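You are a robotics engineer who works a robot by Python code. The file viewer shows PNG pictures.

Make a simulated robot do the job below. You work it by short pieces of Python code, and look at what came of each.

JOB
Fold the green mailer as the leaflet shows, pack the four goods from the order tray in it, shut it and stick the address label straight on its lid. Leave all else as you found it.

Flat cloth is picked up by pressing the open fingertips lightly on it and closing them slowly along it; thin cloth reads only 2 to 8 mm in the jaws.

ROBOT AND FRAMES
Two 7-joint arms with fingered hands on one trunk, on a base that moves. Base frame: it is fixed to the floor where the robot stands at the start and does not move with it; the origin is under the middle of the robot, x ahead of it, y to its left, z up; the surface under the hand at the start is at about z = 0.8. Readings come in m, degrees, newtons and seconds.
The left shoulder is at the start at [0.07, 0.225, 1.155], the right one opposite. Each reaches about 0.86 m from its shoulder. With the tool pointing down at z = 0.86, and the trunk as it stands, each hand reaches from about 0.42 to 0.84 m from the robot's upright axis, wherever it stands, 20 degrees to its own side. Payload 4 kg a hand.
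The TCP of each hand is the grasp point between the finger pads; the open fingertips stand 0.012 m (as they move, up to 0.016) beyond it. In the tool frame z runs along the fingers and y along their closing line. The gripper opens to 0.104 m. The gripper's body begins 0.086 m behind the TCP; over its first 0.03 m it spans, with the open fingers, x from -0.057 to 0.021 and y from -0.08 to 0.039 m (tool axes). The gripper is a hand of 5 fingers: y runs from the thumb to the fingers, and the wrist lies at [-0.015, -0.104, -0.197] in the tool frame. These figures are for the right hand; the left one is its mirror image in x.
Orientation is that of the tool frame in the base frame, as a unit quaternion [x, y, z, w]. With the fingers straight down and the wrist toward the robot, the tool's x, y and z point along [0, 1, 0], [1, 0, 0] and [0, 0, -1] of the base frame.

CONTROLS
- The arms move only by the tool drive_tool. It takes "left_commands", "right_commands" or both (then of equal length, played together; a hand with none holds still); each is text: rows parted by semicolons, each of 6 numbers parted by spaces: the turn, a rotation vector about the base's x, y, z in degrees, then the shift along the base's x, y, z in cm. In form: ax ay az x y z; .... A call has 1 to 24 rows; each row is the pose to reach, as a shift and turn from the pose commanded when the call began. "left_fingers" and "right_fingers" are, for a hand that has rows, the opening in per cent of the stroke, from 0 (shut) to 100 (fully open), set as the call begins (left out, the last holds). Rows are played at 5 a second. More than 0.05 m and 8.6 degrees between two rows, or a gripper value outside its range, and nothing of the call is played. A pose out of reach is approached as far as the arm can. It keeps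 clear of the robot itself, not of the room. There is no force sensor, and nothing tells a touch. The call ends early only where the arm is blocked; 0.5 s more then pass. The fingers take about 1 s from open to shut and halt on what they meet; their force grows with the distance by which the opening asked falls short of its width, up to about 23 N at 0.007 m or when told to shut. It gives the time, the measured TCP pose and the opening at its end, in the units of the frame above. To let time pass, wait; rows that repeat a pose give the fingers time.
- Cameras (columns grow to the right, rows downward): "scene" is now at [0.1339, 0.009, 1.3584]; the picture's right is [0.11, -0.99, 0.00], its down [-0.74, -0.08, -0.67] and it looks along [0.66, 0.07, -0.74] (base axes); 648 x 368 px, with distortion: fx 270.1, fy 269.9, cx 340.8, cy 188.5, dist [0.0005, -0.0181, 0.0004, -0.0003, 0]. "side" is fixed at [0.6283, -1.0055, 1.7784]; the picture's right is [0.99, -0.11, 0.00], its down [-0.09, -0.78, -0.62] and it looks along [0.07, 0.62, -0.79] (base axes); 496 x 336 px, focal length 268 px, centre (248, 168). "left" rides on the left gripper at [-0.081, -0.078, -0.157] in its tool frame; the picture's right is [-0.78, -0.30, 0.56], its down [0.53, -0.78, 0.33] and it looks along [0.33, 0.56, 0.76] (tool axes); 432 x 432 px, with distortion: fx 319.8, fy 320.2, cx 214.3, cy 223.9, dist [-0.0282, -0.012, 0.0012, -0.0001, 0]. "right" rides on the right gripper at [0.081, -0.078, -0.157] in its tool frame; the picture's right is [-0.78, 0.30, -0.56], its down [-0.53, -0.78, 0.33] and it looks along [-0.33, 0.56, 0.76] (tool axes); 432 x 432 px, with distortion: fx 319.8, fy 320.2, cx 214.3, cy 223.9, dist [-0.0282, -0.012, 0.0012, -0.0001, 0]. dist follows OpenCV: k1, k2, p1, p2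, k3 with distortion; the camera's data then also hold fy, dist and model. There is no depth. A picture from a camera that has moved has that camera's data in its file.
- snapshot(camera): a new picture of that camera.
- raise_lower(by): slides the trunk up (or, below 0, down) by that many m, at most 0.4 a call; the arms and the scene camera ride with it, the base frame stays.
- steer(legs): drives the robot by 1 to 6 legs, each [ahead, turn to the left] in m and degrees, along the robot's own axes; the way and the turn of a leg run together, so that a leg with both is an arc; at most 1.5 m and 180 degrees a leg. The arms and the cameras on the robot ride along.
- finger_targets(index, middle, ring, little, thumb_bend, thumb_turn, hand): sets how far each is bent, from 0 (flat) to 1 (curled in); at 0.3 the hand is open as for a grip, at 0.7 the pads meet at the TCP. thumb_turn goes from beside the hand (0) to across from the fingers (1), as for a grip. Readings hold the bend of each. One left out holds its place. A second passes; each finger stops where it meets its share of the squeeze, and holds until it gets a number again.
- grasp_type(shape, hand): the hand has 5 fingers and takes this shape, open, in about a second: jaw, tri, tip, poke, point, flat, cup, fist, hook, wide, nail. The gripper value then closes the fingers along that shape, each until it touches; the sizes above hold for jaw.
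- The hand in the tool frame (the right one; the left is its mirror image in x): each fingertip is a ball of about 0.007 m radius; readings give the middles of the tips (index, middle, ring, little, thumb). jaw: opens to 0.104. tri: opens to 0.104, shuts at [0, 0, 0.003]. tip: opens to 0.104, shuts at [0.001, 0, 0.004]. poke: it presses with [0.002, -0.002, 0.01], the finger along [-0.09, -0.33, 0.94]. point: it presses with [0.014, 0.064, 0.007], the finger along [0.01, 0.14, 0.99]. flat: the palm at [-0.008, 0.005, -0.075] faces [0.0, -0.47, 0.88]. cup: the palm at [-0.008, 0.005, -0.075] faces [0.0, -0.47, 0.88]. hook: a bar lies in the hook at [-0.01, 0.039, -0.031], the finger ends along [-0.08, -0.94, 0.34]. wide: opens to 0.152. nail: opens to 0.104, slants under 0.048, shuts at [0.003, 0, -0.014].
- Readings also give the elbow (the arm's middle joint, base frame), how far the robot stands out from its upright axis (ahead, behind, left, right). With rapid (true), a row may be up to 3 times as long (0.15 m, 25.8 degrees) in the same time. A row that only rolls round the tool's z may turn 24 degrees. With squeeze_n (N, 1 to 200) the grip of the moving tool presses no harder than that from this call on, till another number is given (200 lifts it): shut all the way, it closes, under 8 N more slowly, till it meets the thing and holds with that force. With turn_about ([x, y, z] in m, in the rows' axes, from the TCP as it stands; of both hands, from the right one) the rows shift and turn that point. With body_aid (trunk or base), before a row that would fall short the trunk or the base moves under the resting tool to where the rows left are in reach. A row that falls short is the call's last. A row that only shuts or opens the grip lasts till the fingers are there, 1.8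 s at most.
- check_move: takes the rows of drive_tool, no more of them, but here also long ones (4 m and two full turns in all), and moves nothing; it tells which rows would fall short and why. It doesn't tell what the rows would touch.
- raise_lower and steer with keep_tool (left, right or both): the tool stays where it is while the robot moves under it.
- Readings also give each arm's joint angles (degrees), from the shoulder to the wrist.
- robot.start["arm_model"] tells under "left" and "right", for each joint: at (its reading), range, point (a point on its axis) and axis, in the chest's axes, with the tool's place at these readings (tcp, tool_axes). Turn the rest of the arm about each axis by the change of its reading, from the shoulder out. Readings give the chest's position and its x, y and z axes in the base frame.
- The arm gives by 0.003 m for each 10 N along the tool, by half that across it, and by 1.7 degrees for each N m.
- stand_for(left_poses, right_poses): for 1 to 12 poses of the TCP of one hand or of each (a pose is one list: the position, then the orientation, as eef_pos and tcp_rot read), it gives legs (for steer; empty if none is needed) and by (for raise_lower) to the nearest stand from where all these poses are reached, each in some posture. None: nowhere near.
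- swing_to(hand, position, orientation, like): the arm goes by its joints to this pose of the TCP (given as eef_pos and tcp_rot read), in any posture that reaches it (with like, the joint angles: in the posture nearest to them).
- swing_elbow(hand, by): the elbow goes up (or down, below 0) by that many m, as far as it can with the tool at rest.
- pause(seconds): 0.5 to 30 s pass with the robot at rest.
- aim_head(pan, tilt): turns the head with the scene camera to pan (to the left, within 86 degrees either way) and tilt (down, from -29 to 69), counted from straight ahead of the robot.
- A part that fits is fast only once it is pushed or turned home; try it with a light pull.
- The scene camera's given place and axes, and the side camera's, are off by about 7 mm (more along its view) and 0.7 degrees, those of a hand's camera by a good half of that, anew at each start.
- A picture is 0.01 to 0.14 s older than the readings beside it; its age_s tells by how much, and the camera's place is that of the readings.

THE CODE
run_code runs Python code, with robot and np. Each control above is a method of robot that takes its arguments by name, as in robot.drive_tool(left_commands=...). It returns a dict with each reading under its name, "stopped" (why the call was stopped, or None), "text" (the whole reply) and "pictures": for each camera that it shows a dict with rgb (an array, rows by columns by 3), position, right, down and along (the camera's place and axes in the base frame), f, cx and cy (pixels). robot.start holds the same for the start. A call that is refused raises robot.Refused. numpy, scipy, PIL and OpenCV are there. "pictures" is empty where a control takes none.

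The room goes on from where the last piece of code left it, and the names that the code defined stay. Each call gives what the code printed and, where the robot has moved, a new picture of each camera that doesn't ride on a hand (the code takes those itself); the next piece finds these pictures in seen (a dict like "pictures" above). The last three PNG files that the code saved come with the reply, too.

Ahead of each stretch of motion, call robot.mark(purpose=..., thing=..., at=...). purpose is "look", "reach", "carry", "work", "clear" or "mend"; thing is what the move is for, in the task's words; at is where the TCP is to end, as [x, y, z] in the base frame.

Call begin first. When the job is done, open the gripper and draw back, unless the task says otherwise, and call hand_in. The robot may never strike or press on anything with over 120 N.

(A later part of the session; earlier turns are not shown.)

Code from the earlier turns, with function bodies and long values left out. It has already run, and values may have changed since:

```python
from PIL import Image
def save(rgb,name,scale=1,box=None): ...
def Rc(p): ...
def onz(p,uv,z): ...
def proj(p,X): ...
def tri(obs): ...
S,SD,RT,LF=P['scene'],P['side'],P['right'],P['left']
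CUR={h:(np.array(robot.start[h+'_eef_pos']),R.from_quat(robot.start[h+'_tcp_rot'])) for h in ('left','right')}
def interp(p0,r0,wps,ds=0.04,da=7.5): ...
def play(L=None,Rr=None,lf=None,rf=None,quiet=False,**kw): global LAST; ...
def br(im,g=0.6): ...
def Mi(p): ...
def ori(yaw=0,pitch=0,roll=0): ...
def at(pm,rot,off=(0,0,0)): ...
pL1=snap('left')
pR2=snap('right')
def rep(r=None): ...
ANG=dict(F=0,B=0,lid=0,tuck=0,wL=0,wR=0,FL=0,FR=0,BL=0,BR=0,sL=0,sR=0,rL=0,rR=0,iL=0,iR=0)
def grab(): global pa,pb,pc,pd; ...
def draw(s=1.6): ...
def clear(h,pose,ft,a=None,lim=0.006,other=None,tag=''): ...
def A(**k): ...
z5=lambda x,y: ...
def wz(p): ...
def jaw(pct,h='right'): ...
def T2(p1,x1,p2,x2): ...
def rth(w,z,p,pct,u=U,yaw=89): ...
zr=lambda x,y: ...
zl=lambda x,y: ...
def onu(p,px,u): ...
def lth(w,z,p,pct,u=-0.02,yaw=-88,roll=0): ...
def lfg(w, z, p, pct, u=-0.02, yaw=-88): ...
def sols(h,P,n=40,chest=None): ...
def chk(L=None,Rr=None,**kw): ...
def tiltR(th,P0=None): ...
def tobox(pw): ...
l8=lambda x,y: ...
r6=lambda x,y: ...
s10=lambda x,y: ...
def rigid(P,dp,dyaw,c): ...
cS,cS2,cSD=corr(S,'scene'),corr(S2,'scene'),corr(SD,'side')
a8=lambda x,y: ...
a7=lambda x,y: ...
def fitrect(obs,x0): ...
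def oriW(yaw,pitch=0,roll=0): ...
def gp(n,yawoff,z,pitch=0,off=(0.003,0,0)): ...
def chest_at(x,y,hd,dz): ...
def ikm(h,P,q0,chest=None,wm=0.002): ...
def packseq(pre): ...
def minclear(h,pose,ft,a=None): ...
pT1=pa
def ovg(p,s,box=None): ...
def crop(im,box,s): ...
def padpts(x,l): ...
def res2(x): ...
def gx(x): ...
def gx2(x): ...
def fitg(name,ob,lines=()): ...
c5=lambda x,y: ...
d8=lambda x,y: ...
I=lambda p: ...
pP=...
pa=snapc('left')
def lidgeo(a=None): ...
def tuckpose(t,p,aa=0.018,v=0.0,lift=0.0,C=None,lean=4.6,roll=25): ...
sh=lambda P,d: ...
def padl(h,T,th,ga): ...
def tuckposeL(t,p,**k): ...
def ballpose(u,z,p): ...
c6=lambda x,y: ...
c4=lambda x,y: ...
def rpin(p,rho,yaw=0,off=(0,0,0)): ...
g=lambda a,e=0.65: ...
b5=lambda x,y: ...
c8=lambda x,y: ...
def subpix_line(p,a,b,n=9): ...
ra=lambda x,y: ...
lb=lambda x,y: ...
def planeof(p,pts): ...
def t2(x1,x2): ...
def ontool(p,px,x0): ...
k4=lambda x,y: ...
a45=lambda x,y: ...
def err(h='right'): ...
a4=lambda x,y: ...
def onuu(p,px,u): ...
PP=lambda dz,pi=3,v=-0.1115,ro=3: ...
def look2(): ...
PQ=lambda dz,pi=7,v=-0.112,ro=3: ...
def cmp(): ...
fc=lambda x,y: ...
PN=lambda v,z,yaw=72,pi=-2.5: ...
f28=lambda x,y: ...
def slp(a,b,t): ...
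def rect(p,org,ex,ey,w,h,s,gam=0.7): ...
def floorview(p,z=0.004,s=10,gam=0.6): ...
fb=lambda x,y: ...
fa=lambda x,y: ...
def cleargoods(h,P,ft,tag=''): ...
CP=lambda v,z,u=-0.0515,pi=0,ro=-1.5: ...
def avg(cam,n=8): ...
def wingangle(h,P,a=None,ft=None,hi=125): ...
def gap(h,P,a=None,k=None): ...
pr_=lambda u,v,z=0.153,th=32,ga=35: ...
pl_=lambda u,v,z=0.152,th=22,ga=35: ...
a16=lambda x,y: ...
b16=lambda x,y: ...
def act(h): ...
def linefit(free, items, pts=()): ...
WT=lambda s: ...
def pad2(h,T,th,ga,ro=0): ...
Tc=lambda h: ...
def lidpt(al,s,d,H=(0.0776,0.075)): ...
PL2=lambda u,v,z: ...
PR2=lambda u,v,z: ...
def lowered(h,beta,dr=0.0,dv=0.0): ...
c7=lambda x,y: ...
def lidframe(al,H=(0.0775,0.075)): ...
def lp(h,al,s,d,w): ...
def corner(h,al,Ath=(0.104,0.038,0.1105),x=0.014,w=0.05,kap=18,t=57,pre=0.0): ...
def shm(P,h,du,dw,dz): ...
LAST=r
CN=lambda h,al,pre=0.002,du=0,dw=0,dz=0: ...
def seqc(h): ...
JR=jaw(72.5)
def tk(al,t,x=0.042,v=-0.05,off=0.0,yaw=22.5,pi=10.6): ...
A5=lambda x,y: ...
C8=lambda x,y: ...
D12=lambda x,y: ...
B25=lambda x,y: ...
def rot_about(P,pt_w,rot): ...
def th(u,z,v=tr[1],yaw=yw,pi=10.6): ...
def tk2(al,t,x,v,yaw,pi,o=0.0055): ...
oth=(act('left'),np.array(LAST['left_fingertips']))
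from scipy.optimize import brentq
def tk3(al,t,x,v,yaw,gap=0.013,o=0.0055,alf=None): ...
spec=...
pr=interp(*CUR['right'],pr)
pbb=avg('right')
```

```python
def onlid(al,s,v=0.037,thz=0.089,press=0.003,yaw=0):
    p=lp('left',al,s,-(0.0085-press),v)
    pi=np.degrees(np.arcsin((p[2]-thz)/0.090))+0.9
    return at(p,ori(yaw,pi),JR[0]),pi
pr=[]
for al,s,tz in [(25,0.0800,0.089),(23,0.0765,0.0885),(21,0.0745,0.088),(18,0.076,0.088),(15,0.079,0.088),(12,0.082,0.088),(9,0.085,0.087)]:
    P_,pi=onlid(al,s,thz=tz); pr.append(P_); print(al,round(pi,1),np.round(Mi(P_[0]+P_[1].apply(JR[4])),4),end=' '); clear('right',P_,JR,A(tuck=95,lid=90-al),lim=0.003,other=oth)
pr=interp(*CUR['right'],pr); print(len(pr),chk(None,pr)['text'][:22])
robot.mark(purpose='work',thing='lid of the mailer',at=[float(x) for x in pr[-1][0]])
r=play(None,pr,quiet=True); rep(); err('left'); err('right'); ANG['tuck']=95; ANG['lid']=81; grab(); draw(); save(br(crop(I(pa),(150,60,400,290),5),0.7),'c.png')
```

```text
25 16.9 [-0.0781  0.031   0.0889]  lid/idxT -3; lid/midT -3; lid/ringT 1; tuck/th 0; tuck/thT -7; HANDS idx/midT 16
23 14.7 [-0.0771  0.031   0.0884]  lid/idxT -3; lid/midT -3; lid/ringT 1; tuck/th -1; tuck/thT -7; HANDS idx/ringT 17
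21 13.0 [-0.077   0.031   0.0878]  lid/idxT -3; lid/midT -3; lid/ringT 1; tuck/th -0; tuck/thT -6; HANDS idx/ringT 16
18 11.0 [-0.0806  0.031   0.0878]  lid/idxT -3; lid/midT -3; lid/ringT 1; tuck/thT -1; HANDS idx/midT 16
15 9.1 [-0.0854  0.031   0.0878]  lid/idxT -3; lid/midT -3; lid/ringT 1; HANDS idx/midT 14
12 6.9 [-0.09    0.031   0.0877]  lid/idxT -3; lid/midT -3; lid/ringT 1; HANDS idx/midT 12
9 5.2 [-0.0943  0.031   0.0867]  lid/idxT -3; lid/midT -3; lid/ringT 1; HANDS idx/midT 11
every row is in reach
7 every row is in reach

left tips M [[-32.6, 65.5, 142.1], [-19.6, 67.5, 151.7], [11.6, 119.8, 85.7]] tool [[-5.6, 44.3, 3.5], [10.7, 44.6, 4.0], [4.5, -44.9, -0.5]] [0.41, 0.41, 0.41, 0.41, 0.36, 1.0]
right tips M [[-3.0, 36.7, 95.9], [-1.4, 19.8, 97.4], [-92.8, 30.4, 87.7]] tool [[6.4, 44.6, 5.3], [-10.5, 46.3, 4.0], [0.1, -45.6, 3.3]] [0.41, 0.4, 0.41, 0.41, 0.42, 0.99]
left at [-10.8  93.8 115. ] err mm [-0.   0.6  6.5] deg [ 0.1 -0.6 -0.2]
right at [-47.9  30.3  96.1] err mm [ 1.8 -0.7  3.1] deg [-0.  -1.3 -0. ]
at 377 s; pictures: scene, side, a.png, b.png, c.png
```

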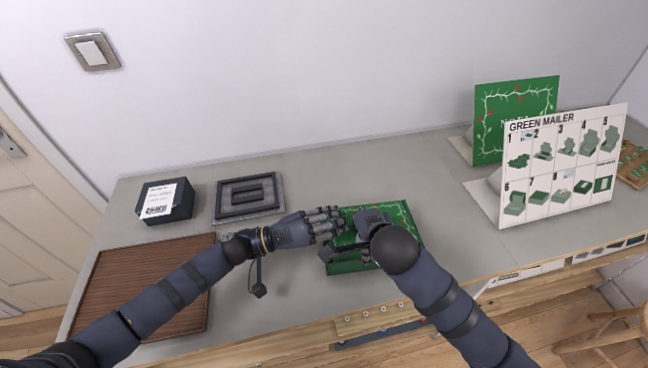

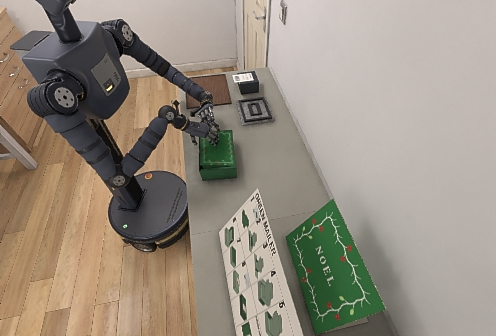

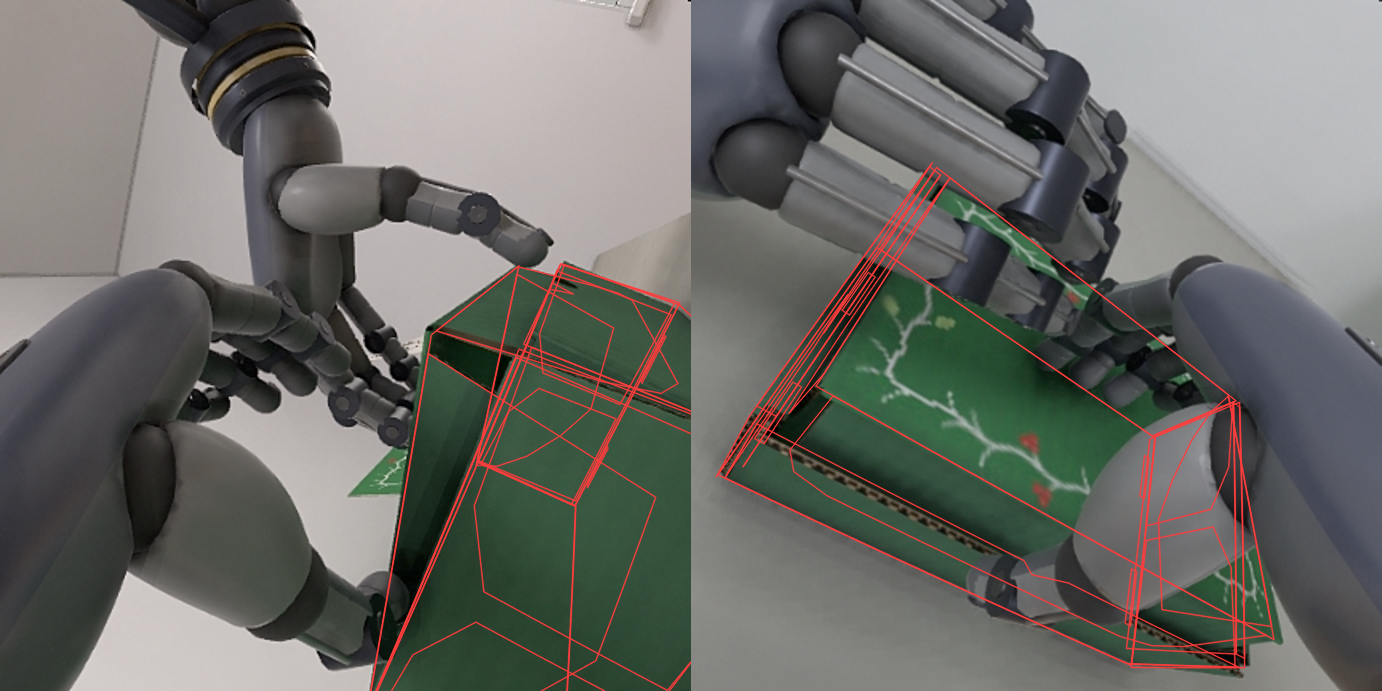

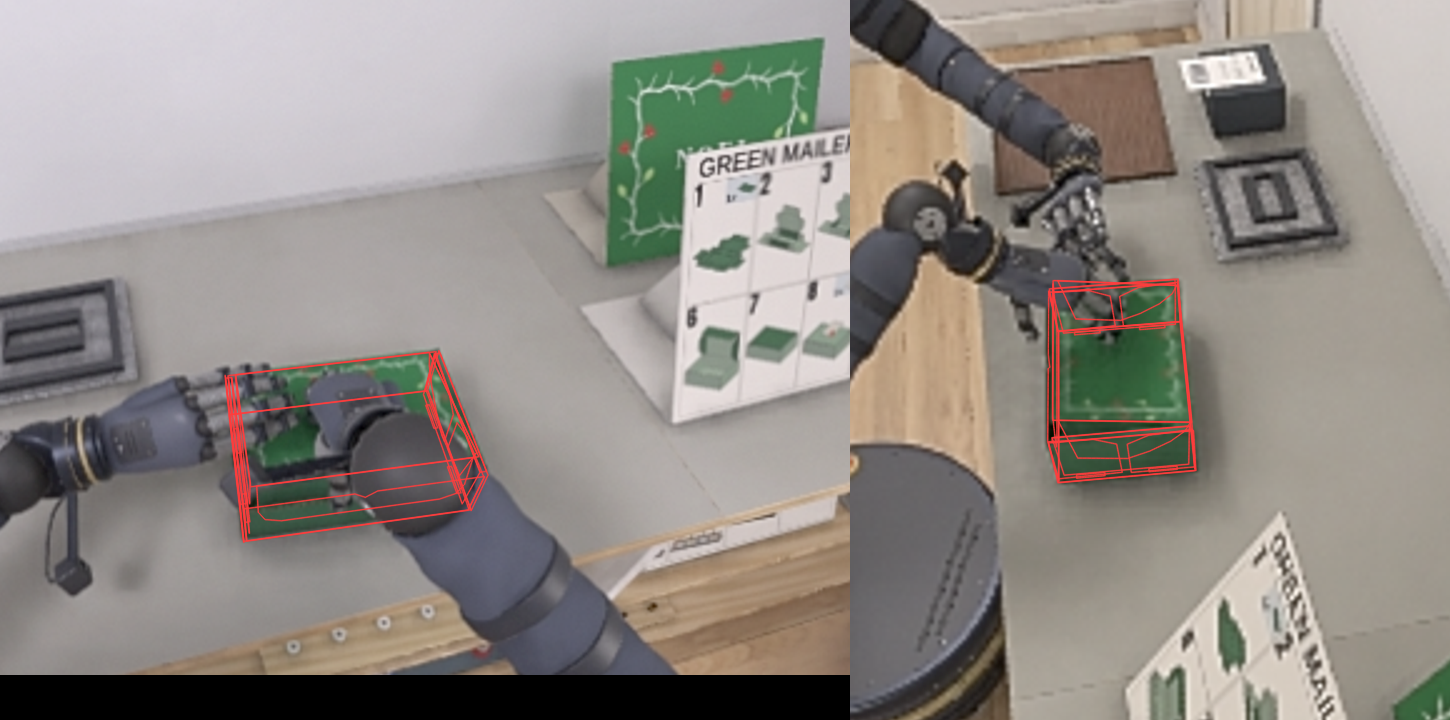

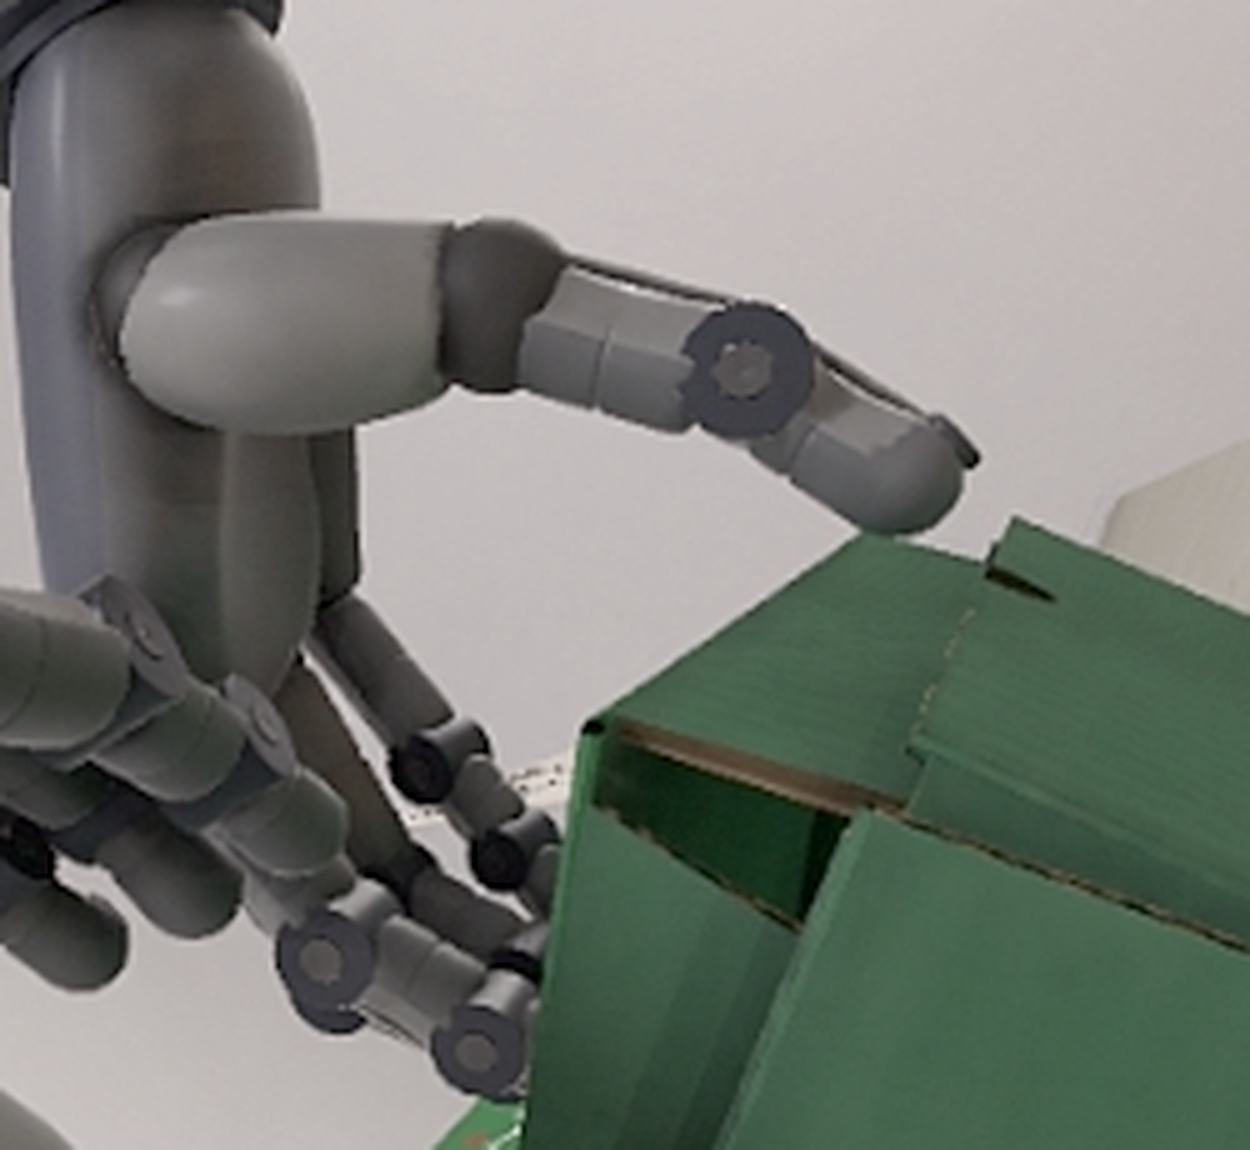

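```python
pr=[]
for al,s in [(6,0.087),(3,0.0885),(0.8,0.0895),(-0.8,0.090)]:
    P_=at(lp('left',al,s,-0.0052,0.036),ori(0,5),JR[0]); pr.append(P_); print(al,np.round(Mi(P_[0]+P_[1].apply(JR[4])),4),end=' '); clear('right',P_,JR,A(tuck=88,lid=90-al,F=87),lim=0.004,other=oth)
robot.mark(purpose='work',thing='lid of the mailer',at=[float(x) for x in pr[-1][0]])
r=play(None,pr,quiet=True); rep(); err('left'); err('right'); ANG['tuck']=88; ANG['lid']=90; grab(); draw(); save(br(crop(I(pa),(180,120,400,432),4),0.7),'c.png')
```

```text
6 [-0.0972  0.03    0.0825]  lid/idxT -3; lid/midT -4; lid/ringT 0; HANDS idx/midT 11
3 [-0.0993  0.03    0.0781]  lid/idxT -3; lid/midT -4; lid/ringT 0; HANDS idx/midT 11
0.8 [-0.1006  0.03    0.0747]  lid/idxT -3; lid/midT -4; lid/ringT 0; HANDS idx/midT 11
-0.8 [-0.1013  0.03    0.0722]  lid/idxT -3; lid/midT -4; lid/ringT 0; HANDS idx/midT 10
left tips M [[-32.7, 65.5, 142.1], [-19.7, 67.4, 151.8], [11.3, 118.7, 84.4]] tool [[-5.6, 44.3, 3.5], [10.7, 44.6, 4.0], [3.3, -45.2, 0.9]] [0.41, 0.41, 0.41, 0.41, 0.36, 1.0]
right tips M [[-13.7, 36.7, 80.9], [-15.4, 18.4, 81.4], [-102.6, 29.8, 71.6]] tool [[6.9, 43.8, 3.5], [-11.4, 42.1, 2.8], [0.1, -45.6, 3.3]] [0.41, 0.43, 0.41, 0.41, 0.42, 0.99]
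left at [-10.9  93.8 115.1] err mm [-0.1  0.6  6.6] deg [ 0.2 -0.6 -0.1]
right at [-57.6  29.7  79.7] err mm [-0.9 -0.3  1.3] deg [ 0.1 -1.1  0. ]
at 378 s; pictures: scene, side, a.png, b.png, c.png
```

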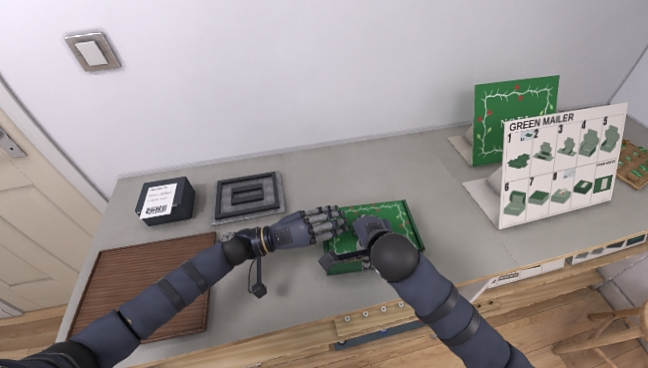

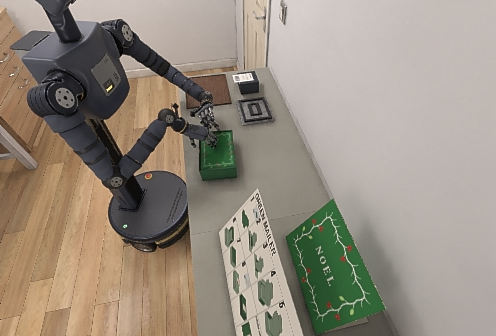

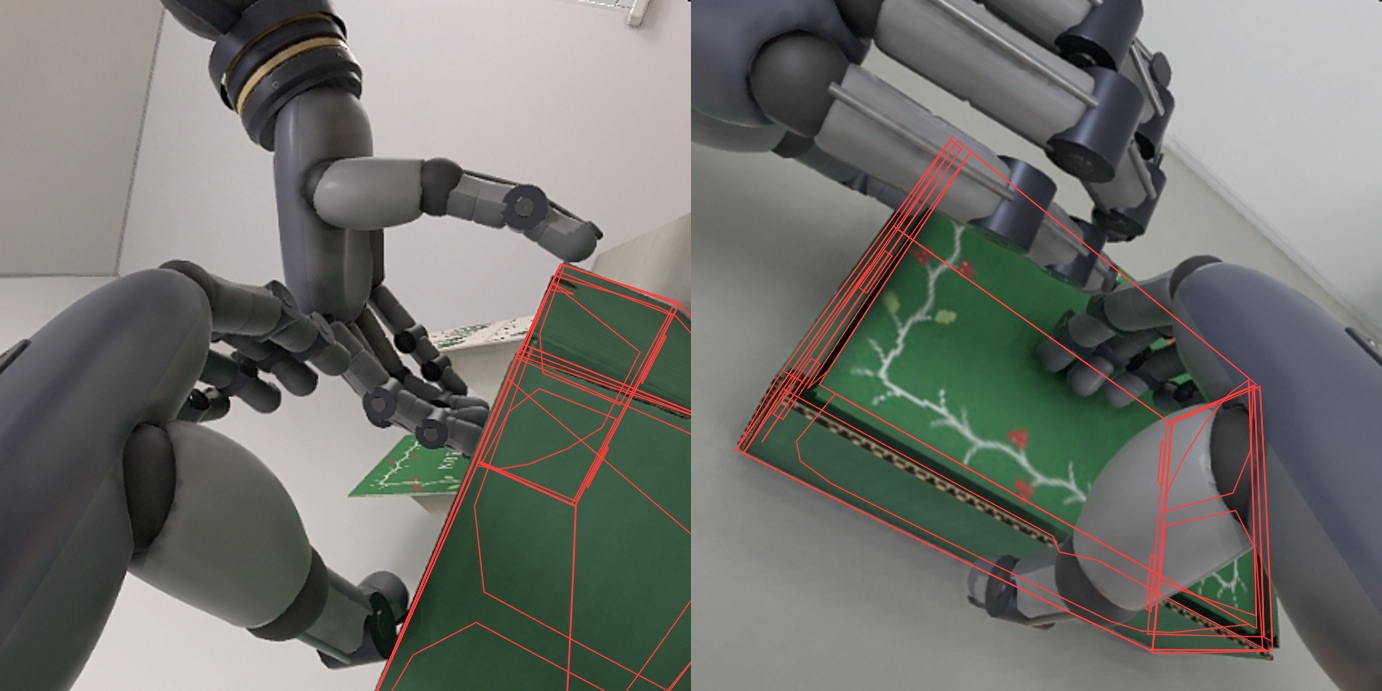

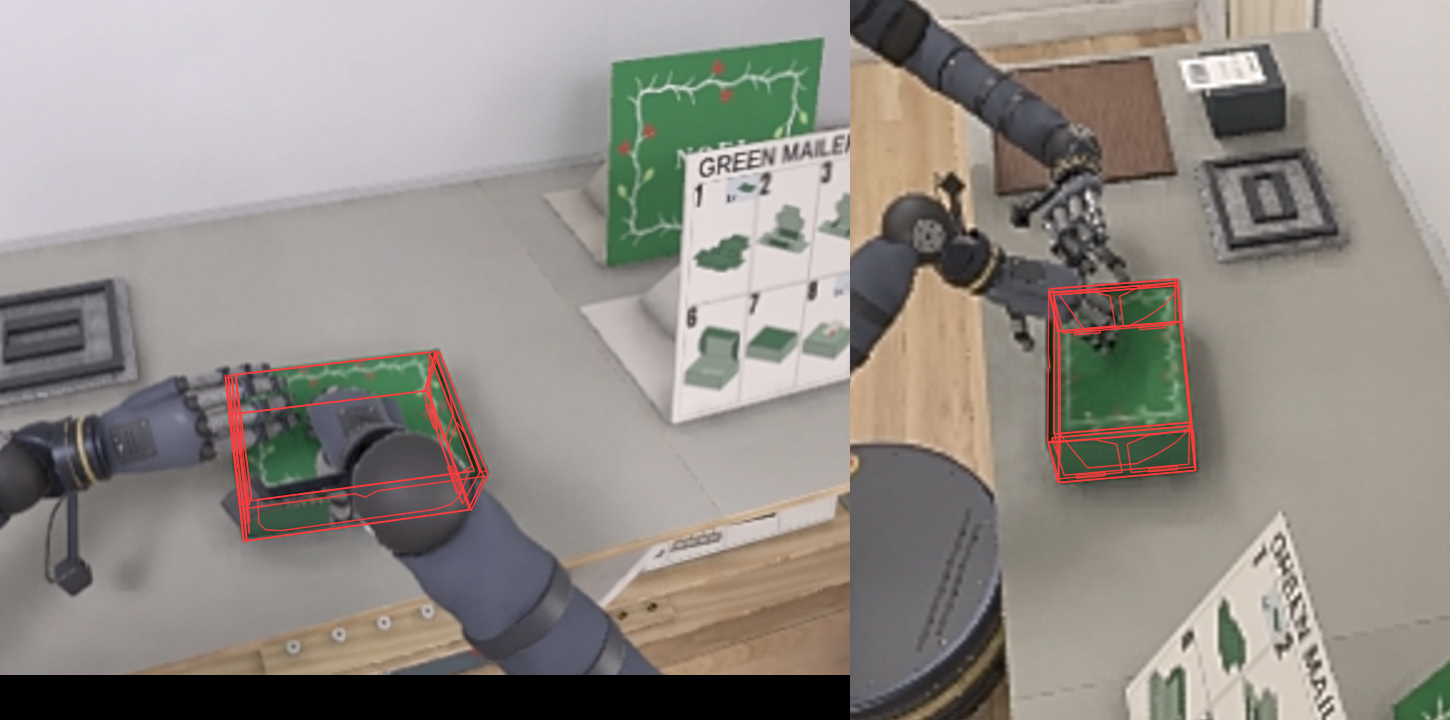

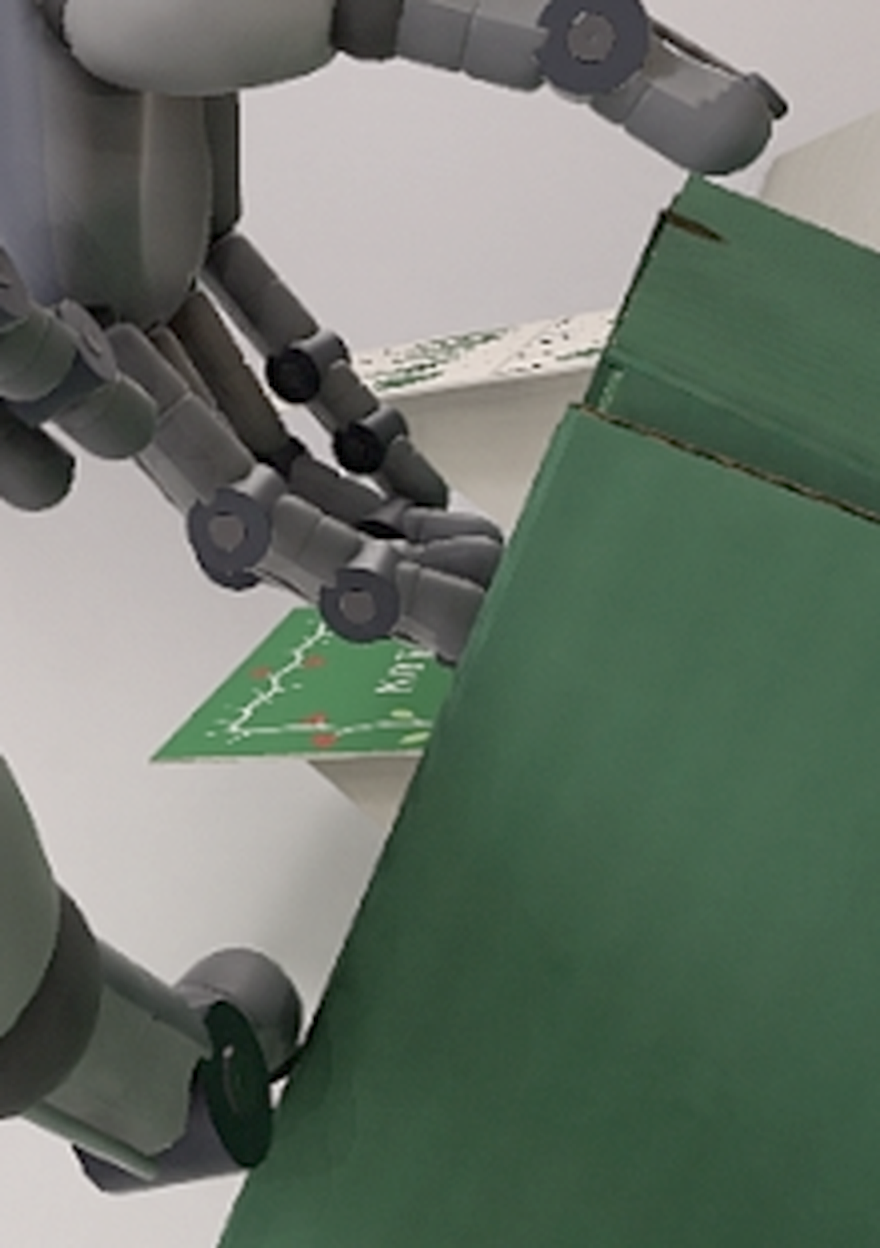

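```python
sc=avg('scene'); sd=avg('side')
a_=br(crop(I(sc),(125,165,205,235),10),0.7); b_=br(crop(I(sd),(225,64,270,100),16),0.7)
h=max(a_.shape[0],b_.shape[0]); pad=lambda x:np.pad(x,((0,h-x.shape[0]),(0,0),(0,0)))
save(np.hstack([pad(a_),pad(b_)]),'a.png')
P_all={k:v for k,v in globals().items() if isinstance(v,dict) and 'rgb' in v and 'position' in v}
c=np.array([0.74,0.41,0.885])
for k,p in P_all.items():
    cc=(c-p['position'])@Rc(p)
    if cc[2]>0:
        uv=proj(p,c[None])[0]
        if 0<uv[0]<p['rgb'].shape[1] and 0<uv[1]<p['rgb'].shape[0] and p['rgb'].shape[0]==432: print(k,np.round(p['position'],3),np.round(uv),round(cc[2],3))
print([k for k in P_all])
```

```text
LF [0.411 0.286 1.18 ] [194. 160.] 0.449
p [ 0.459 -0.349  0.995] [377.   3.] 0.612
pL1 [0.542 0.167 1.179] [136. 344.] 0.392
pT1 [0.447 0.432 1.153] [130. 430.] 0.324
pP [0.377 0.336 1.009] [139.   3.] 0.313
pb1 [ 0.411 -0.344  0.983] [406.   4.] 0.602
pbb [ 0.405 -0.048  1.023] [329. 323.] 0.188
['S', 'SD', 'RT', 'LF', 'p', 'S1', 'pL1', 'S2', 'pL2', 'pR2', 'pL3', 'pR3', 'pa', 'pb', 'pc', 'pd', 'p0', 'pR', 'cS', 'cS2', 'cSD', 'pT1', 'pT1s', 'pP', 'pold', 'pf1', 'pb1', 'pf2', 'pf3', 'pf4', 'pbb', 'sc', 'sd']
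at 378 s; pictures: a.png
```

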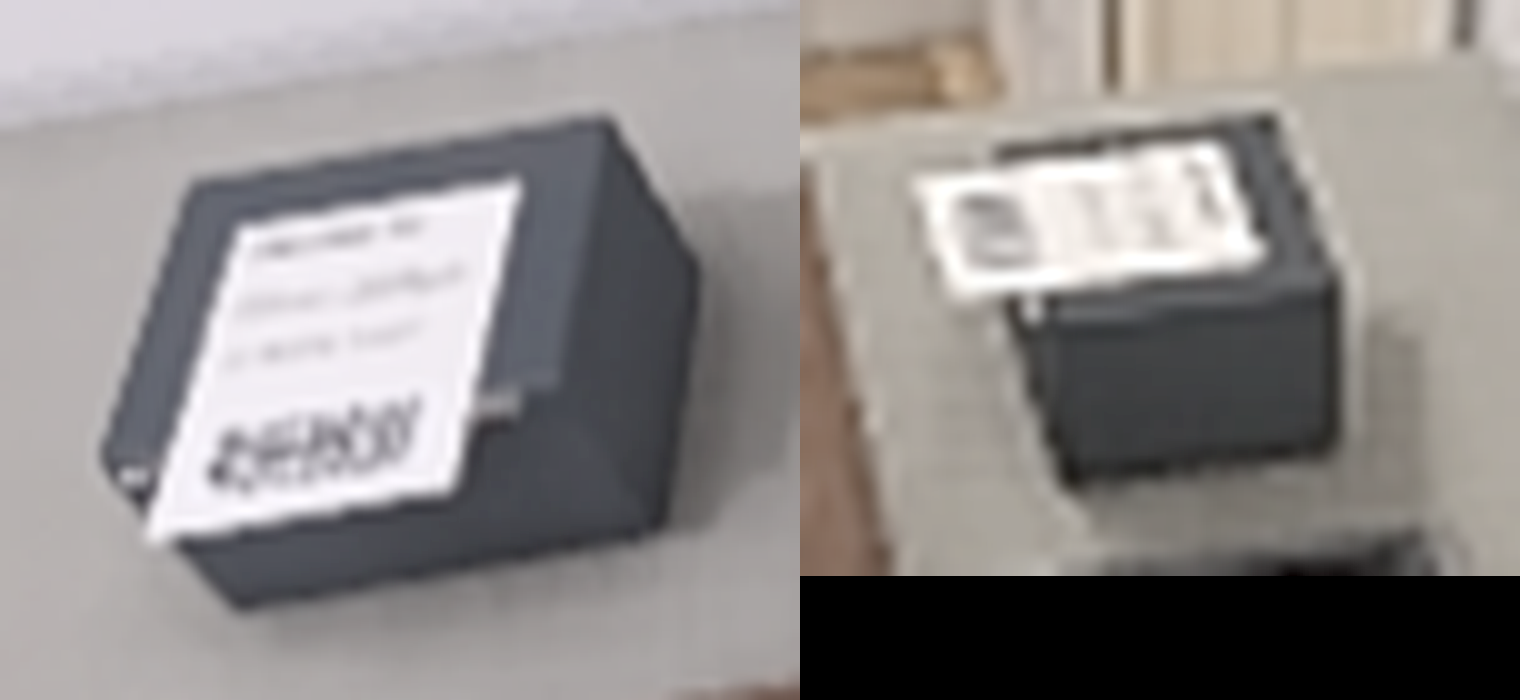

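```python
save(br(crop(I(LF),(120,90,270,240),6),0.7),'a.png'); save(br(crop(I(pL1),(60,270,220,432),6),0.7),'b.png'); save(np.hstack([br(crop(I(pP),(40,0,240,100),4),0.7),br(crop(I(pT1),(30,332,230,432),4),0.7)]),'c.png')
```

```text
at 378 s; pictures: a.png, b.png, c.png
```

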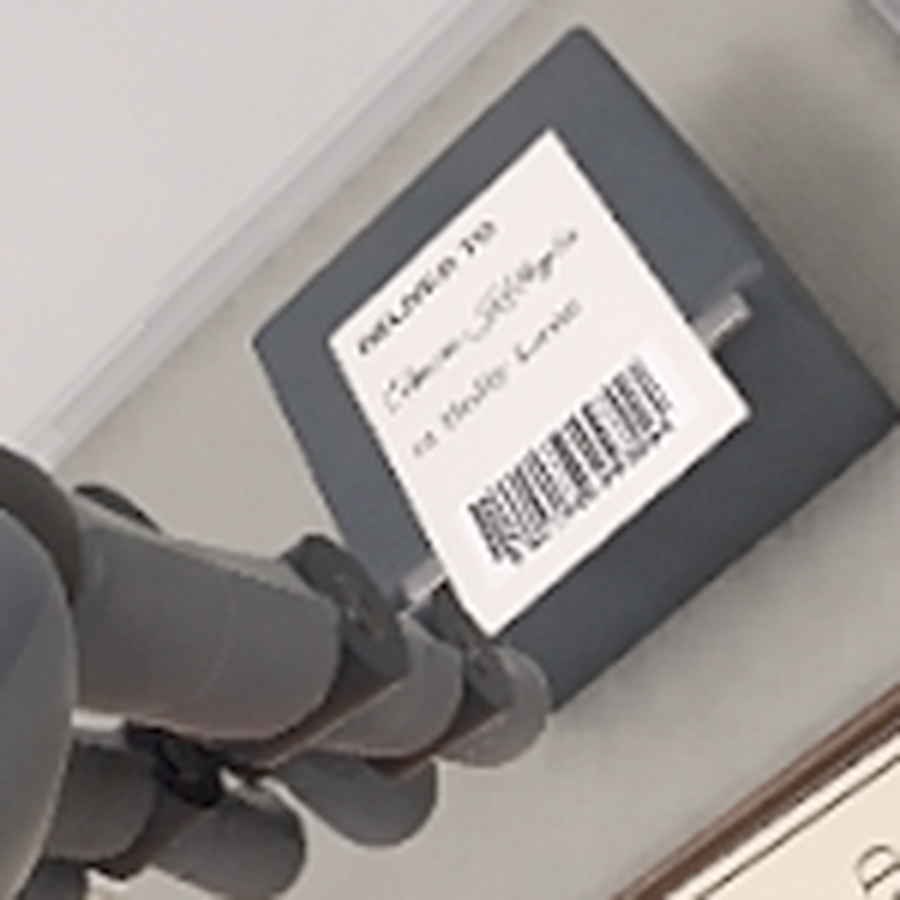

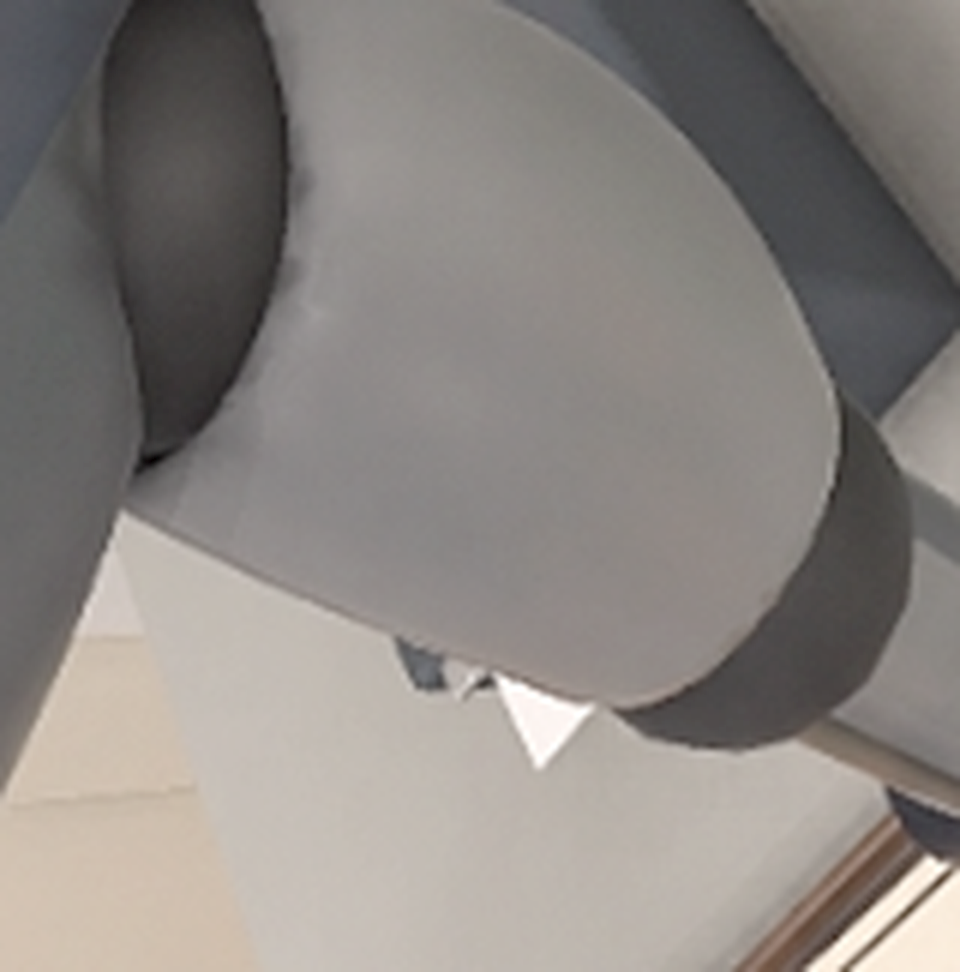

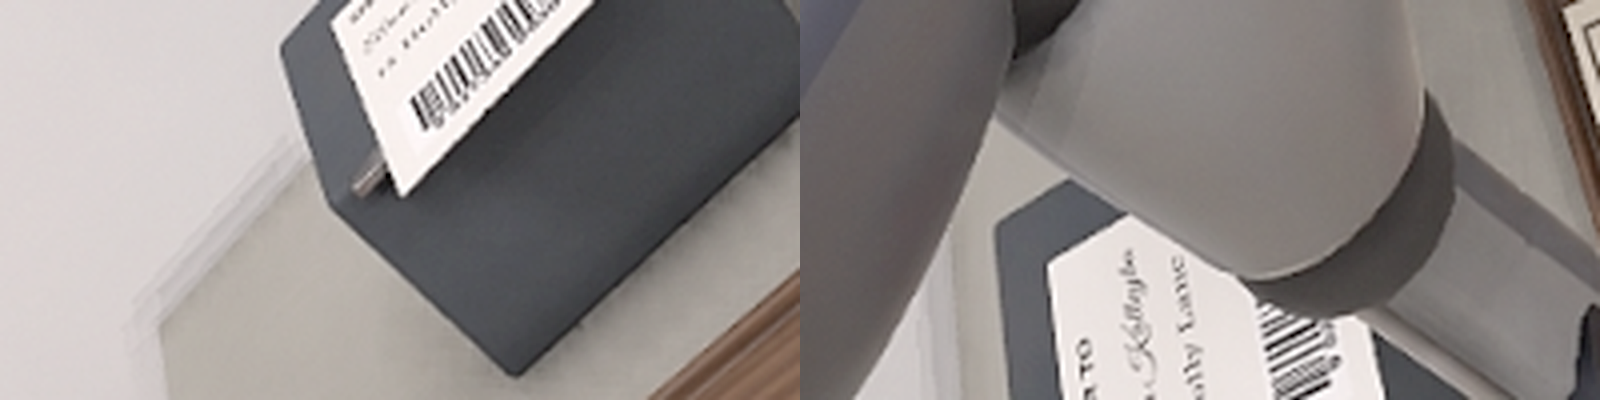

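```python
cv=lambda o,s,dx=0:(lambda x,y:np.array([o[0]+(x-dx+.5)/s-.5,o[1]+(y+.5)/s-.5]))
fLF,fP,fT,fL1,fS,fD=cv((120,90),6),cv((40,0),4),cv((30,332),4,800),cv((60,270),6),cv((125,165),10),cv((225,64),16,800)
OB={'FL':[(LF,fLF(328,342)),(pP,fP(331,22)),(sc,fS(238,228)),(sd,fD(1218,140))],
'FR':[(LF,fLF(550,128)),(pT1,fT(1047,265)),(sc,fS(522,180)),(sd,fD(1265,262))],
'NR':[(LF,fLF(750,410)),(sc,fS(448,492)),(sd,fD(955,298))],
'NL':[(LF,fLF(488,638)),(pP,fP(402,198)),(pL1,fL1(540,770)),(sc,fS(145,545)),(sd,fD(912,178))],
'dFL':[(LF,fLF(250,340)),(pP,fP(280,50)),(sc,fS(190,187)),(sd,fD(1278,115))],
'dFR':[(LF,fLF(583,25)),(pT1,fT(995,228)),(sc,fS(605,117)),(sd,fD(1340,280))],
'dNR':[(LF,fLF(770,270)),(sc,fS(553,388)),(sd,fD(1055,320))],
'dNL':[(pP,fP(330,205)),(sc,fS(100,455)),(sd,fD(995,152))],
'bNL':[(pP,fP(515,380)),(sc,fS(238,612))],
'bNR':[(LF,fLF(903,420)),(sc,fS(665,528)),(sd,fD(1068,488))],
'barL':[(LF,fLF(400,600)),(pP,fP(355,190)),(sc,fS(120,478))],
'barR':[(LF,fLF(745,305)),(sc,fS(522,400)),(sd,fD(1030,318))]}
LB={}
for k,o in OB.items():
    X,res=tri(o); LB[k]=X; print(k,np.round(X,4),np.round(res,1))
for a,b in [('FL','FR'),('NL','NR'),('NL','FL'),('NR','FR')]:
    d=LB[b]-LB[a]; print(a,b,round(np.linalg.norm(d),4),round(np.degrees(np.arctan2(d[1],d[0])),1))
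```

```text
FL [0.7985 0.4378 0.8775] [[-0.7  1.3]
 [-1.2 -0.9]
 [ 1.3  0.2]
 [ 0.  -0.1]]
FR [0.8076 0.3612 0.8769] [[-1.3  1.8]
 [ 0.6 -1.6]
 [ 1.2  0. ]
 [ 0.1 -0.5]]
NR [0.6917 0.3499 0.8769] [[-1.7  1.6]
 [ 1.9 -0.2]
 [-0.2 -0.3]]
NL [0.6815 0.425  0.8781] [[-1.1  2. ]
 [-0.7 -1.5]
 [-0.4 -2.4]
 [ 1.2  0.6]
 [-0.1 -0.2]]
dFL [0.824  0.4612 0.8733] [[-0.1  1.7]
 [-0.5 -0.3]
 [ 1.4 -0.3]
 [-0.  -0.4]]
dFR [0.8321 0.3435 0.8771] [[-2.6  2.2]
 [ 0.4 -2.2]
 [ 1.1 -0.2]
 [-0.  -0.1]]
dNR [0.7256 0.3324 0.8753] [[-2.7  0.6]
 [ 1.7 -0. ]
 [-0.3 -0. ]]
dNL [0.7168 0.4508 0.8732] [[-0.6 -0.1]
 [ 1.2  1.2]
 [ 0.2 -0.6]]
bNL [0.7176 0.4525 0.8016] [[-1.7 -0.2]
 [ 0.7  0.3]]
bNR [0.7291 0.3321 0.8035] [[-2.4  0. ]
 [ 1.5  0.3]
 [-0.2 -0.1]]
barL [0.7099 0.442  0.8757] [[-0.1  1.1]
 [-2.3 -0.6]
 [ 1.2 -0. ]]
barR [0.7194 0.339  0.8756] [[-1.   0.7]
 [ 1.6  0.7]
 [ 0.1 -0.6]]
FL FR 0.0771 -83.2
NL NR 0.0758 -82.3
NL FL 0.1176 6.2
NR FR 0.1164 5.5
at 378 s; pictures: none, as the robot has not moved
```

```python
c=np.array([0.66,-0.68,0.87])
for k,p in P_all.items():
    cc=(c-p['position'])@Rc(p)
    if cc[2]>0:
        uv=proj(p,c[None])[0]
        if 0<uv[0]<p['rgb'].shape[1] and 0<uv[1]<p['rgb'].shape[0]: print(k,p['rgb'].shape[:2],np.round(p['position'],3),np.round(uv),round(cc[2],3))
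save(br(crop(I(sc),(540,140,630,215),14),0.9),'a.png')
import glob,os; print(os.getcwd(),glob.glob('*.png'))
```

```text
S (368, 648) [0.134 0.009 1.358] [633. 185.] 0.665
SD (336, 496) [ 0.628 -1.006  1.778] [247. 257.] 0.916
RT (432, 432) [0.428 0.015 1.255] [403. 378.] 0.654
S1 (368, 648) [0.134 0.009 1.36 ] [633. 185.] 0.666
S2 (368, 648) [ 0.206 -0.033  1.36 ] [553. 161.] 0.727
pR2 (432, 432) [ 0.221 -0.318  1.006] [281. 330.] 0.545
pa (432, 432) [0.46  0.084 0.873] [331. 219.] 0.741
pc (368, 648) [ 0.202 -0.036  1.452] [534. 183.] 0.797
pd (336, 496) [ 0.628 -1.003  1.779] [248. 259.] 0.914
cS (368, 648) [0.132 0.006 1.359] [632. 184.] 0.665
cS2 (368, 648) [ 0.204 -0.036  1.361] [552. 160.] 0.727
cSD (336, 496) [ 0.628 -1.003  1.779] [248. 259.] 0.914
pT1s (368, 648) [ 0.204 -0.036  1.448] [535. 182.] 0.792
sc (368, 648) [ 0.202 -0.036  1.452] [534. 183.] 0.797
sd (336, 496) [ 0.628 -1.003  1.779] [248. 259.] 0.914
/workdir/runs/start0 ['r.png', 'sd.png', 'l2.png', 'a.png', 'c.png', 's.png', 'side0.png', 's2.png', 'right0.png', 'l.png', 'scene0.png', 'r2.png', 'b.png']
at 378 s; pictures: a.png
```

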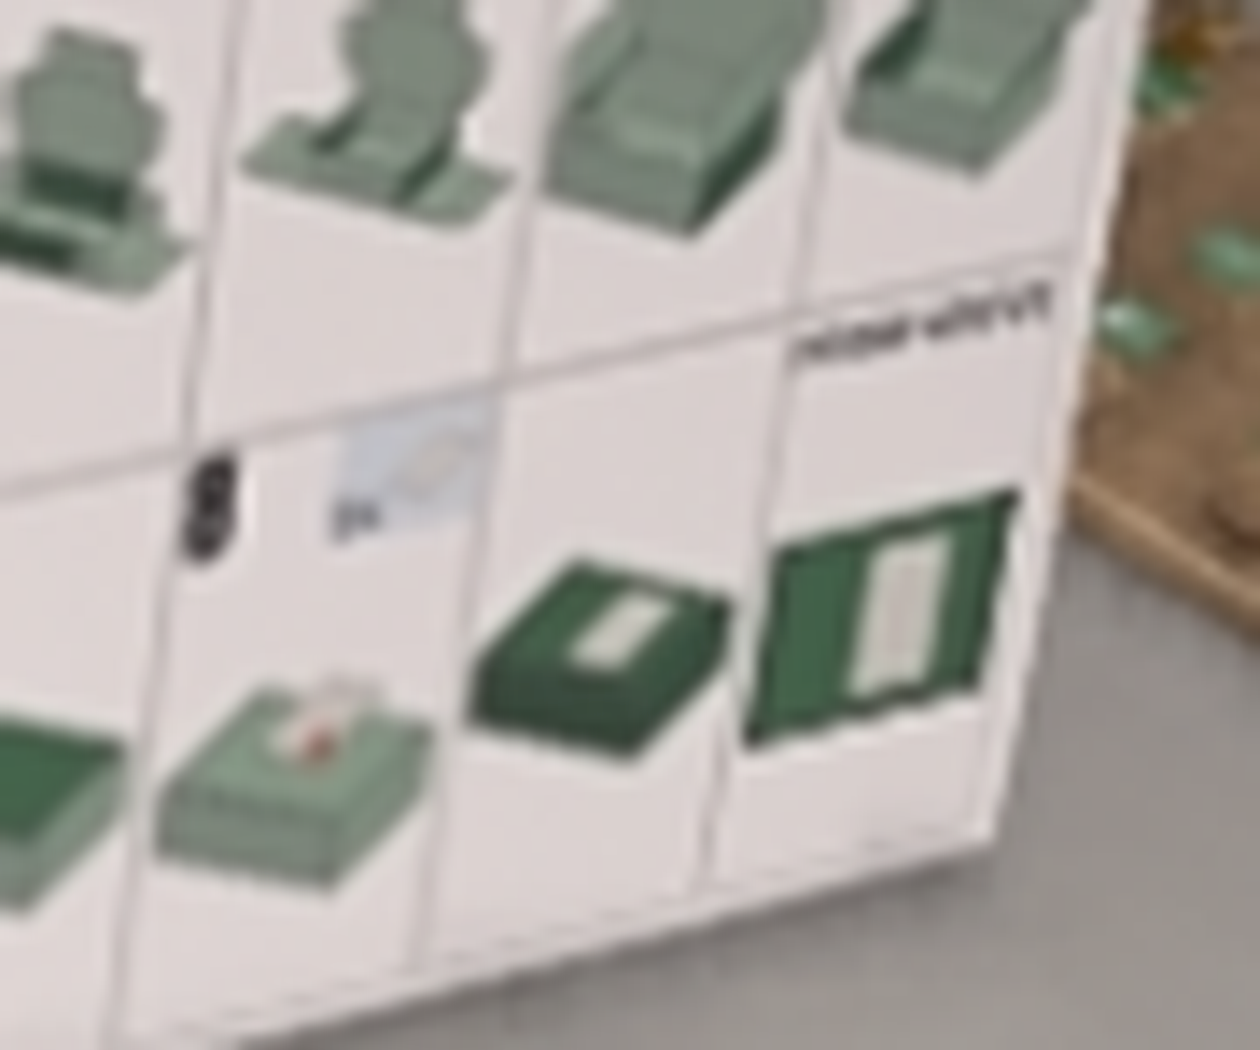

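```python
ims=[]
X=tri([(sc,np.array([540+880/14,140+620/14])),(sd,proj(sd,np.array([[0.66,-0.85,0.87]]))[0])])
for p in (cS2,pR2,RT):
    im=I(p); ims.append(br(im.resize((im.width*2,im.height*2),Image.BICUBIC),0.9))
save(br(crop(I(cS2),(575,115,648,190),14),1.0),'a.png'); save(np.hstack(ims[1:]),'b.png')
```

```text
at 378 s; pictures: a.png, b.png
```

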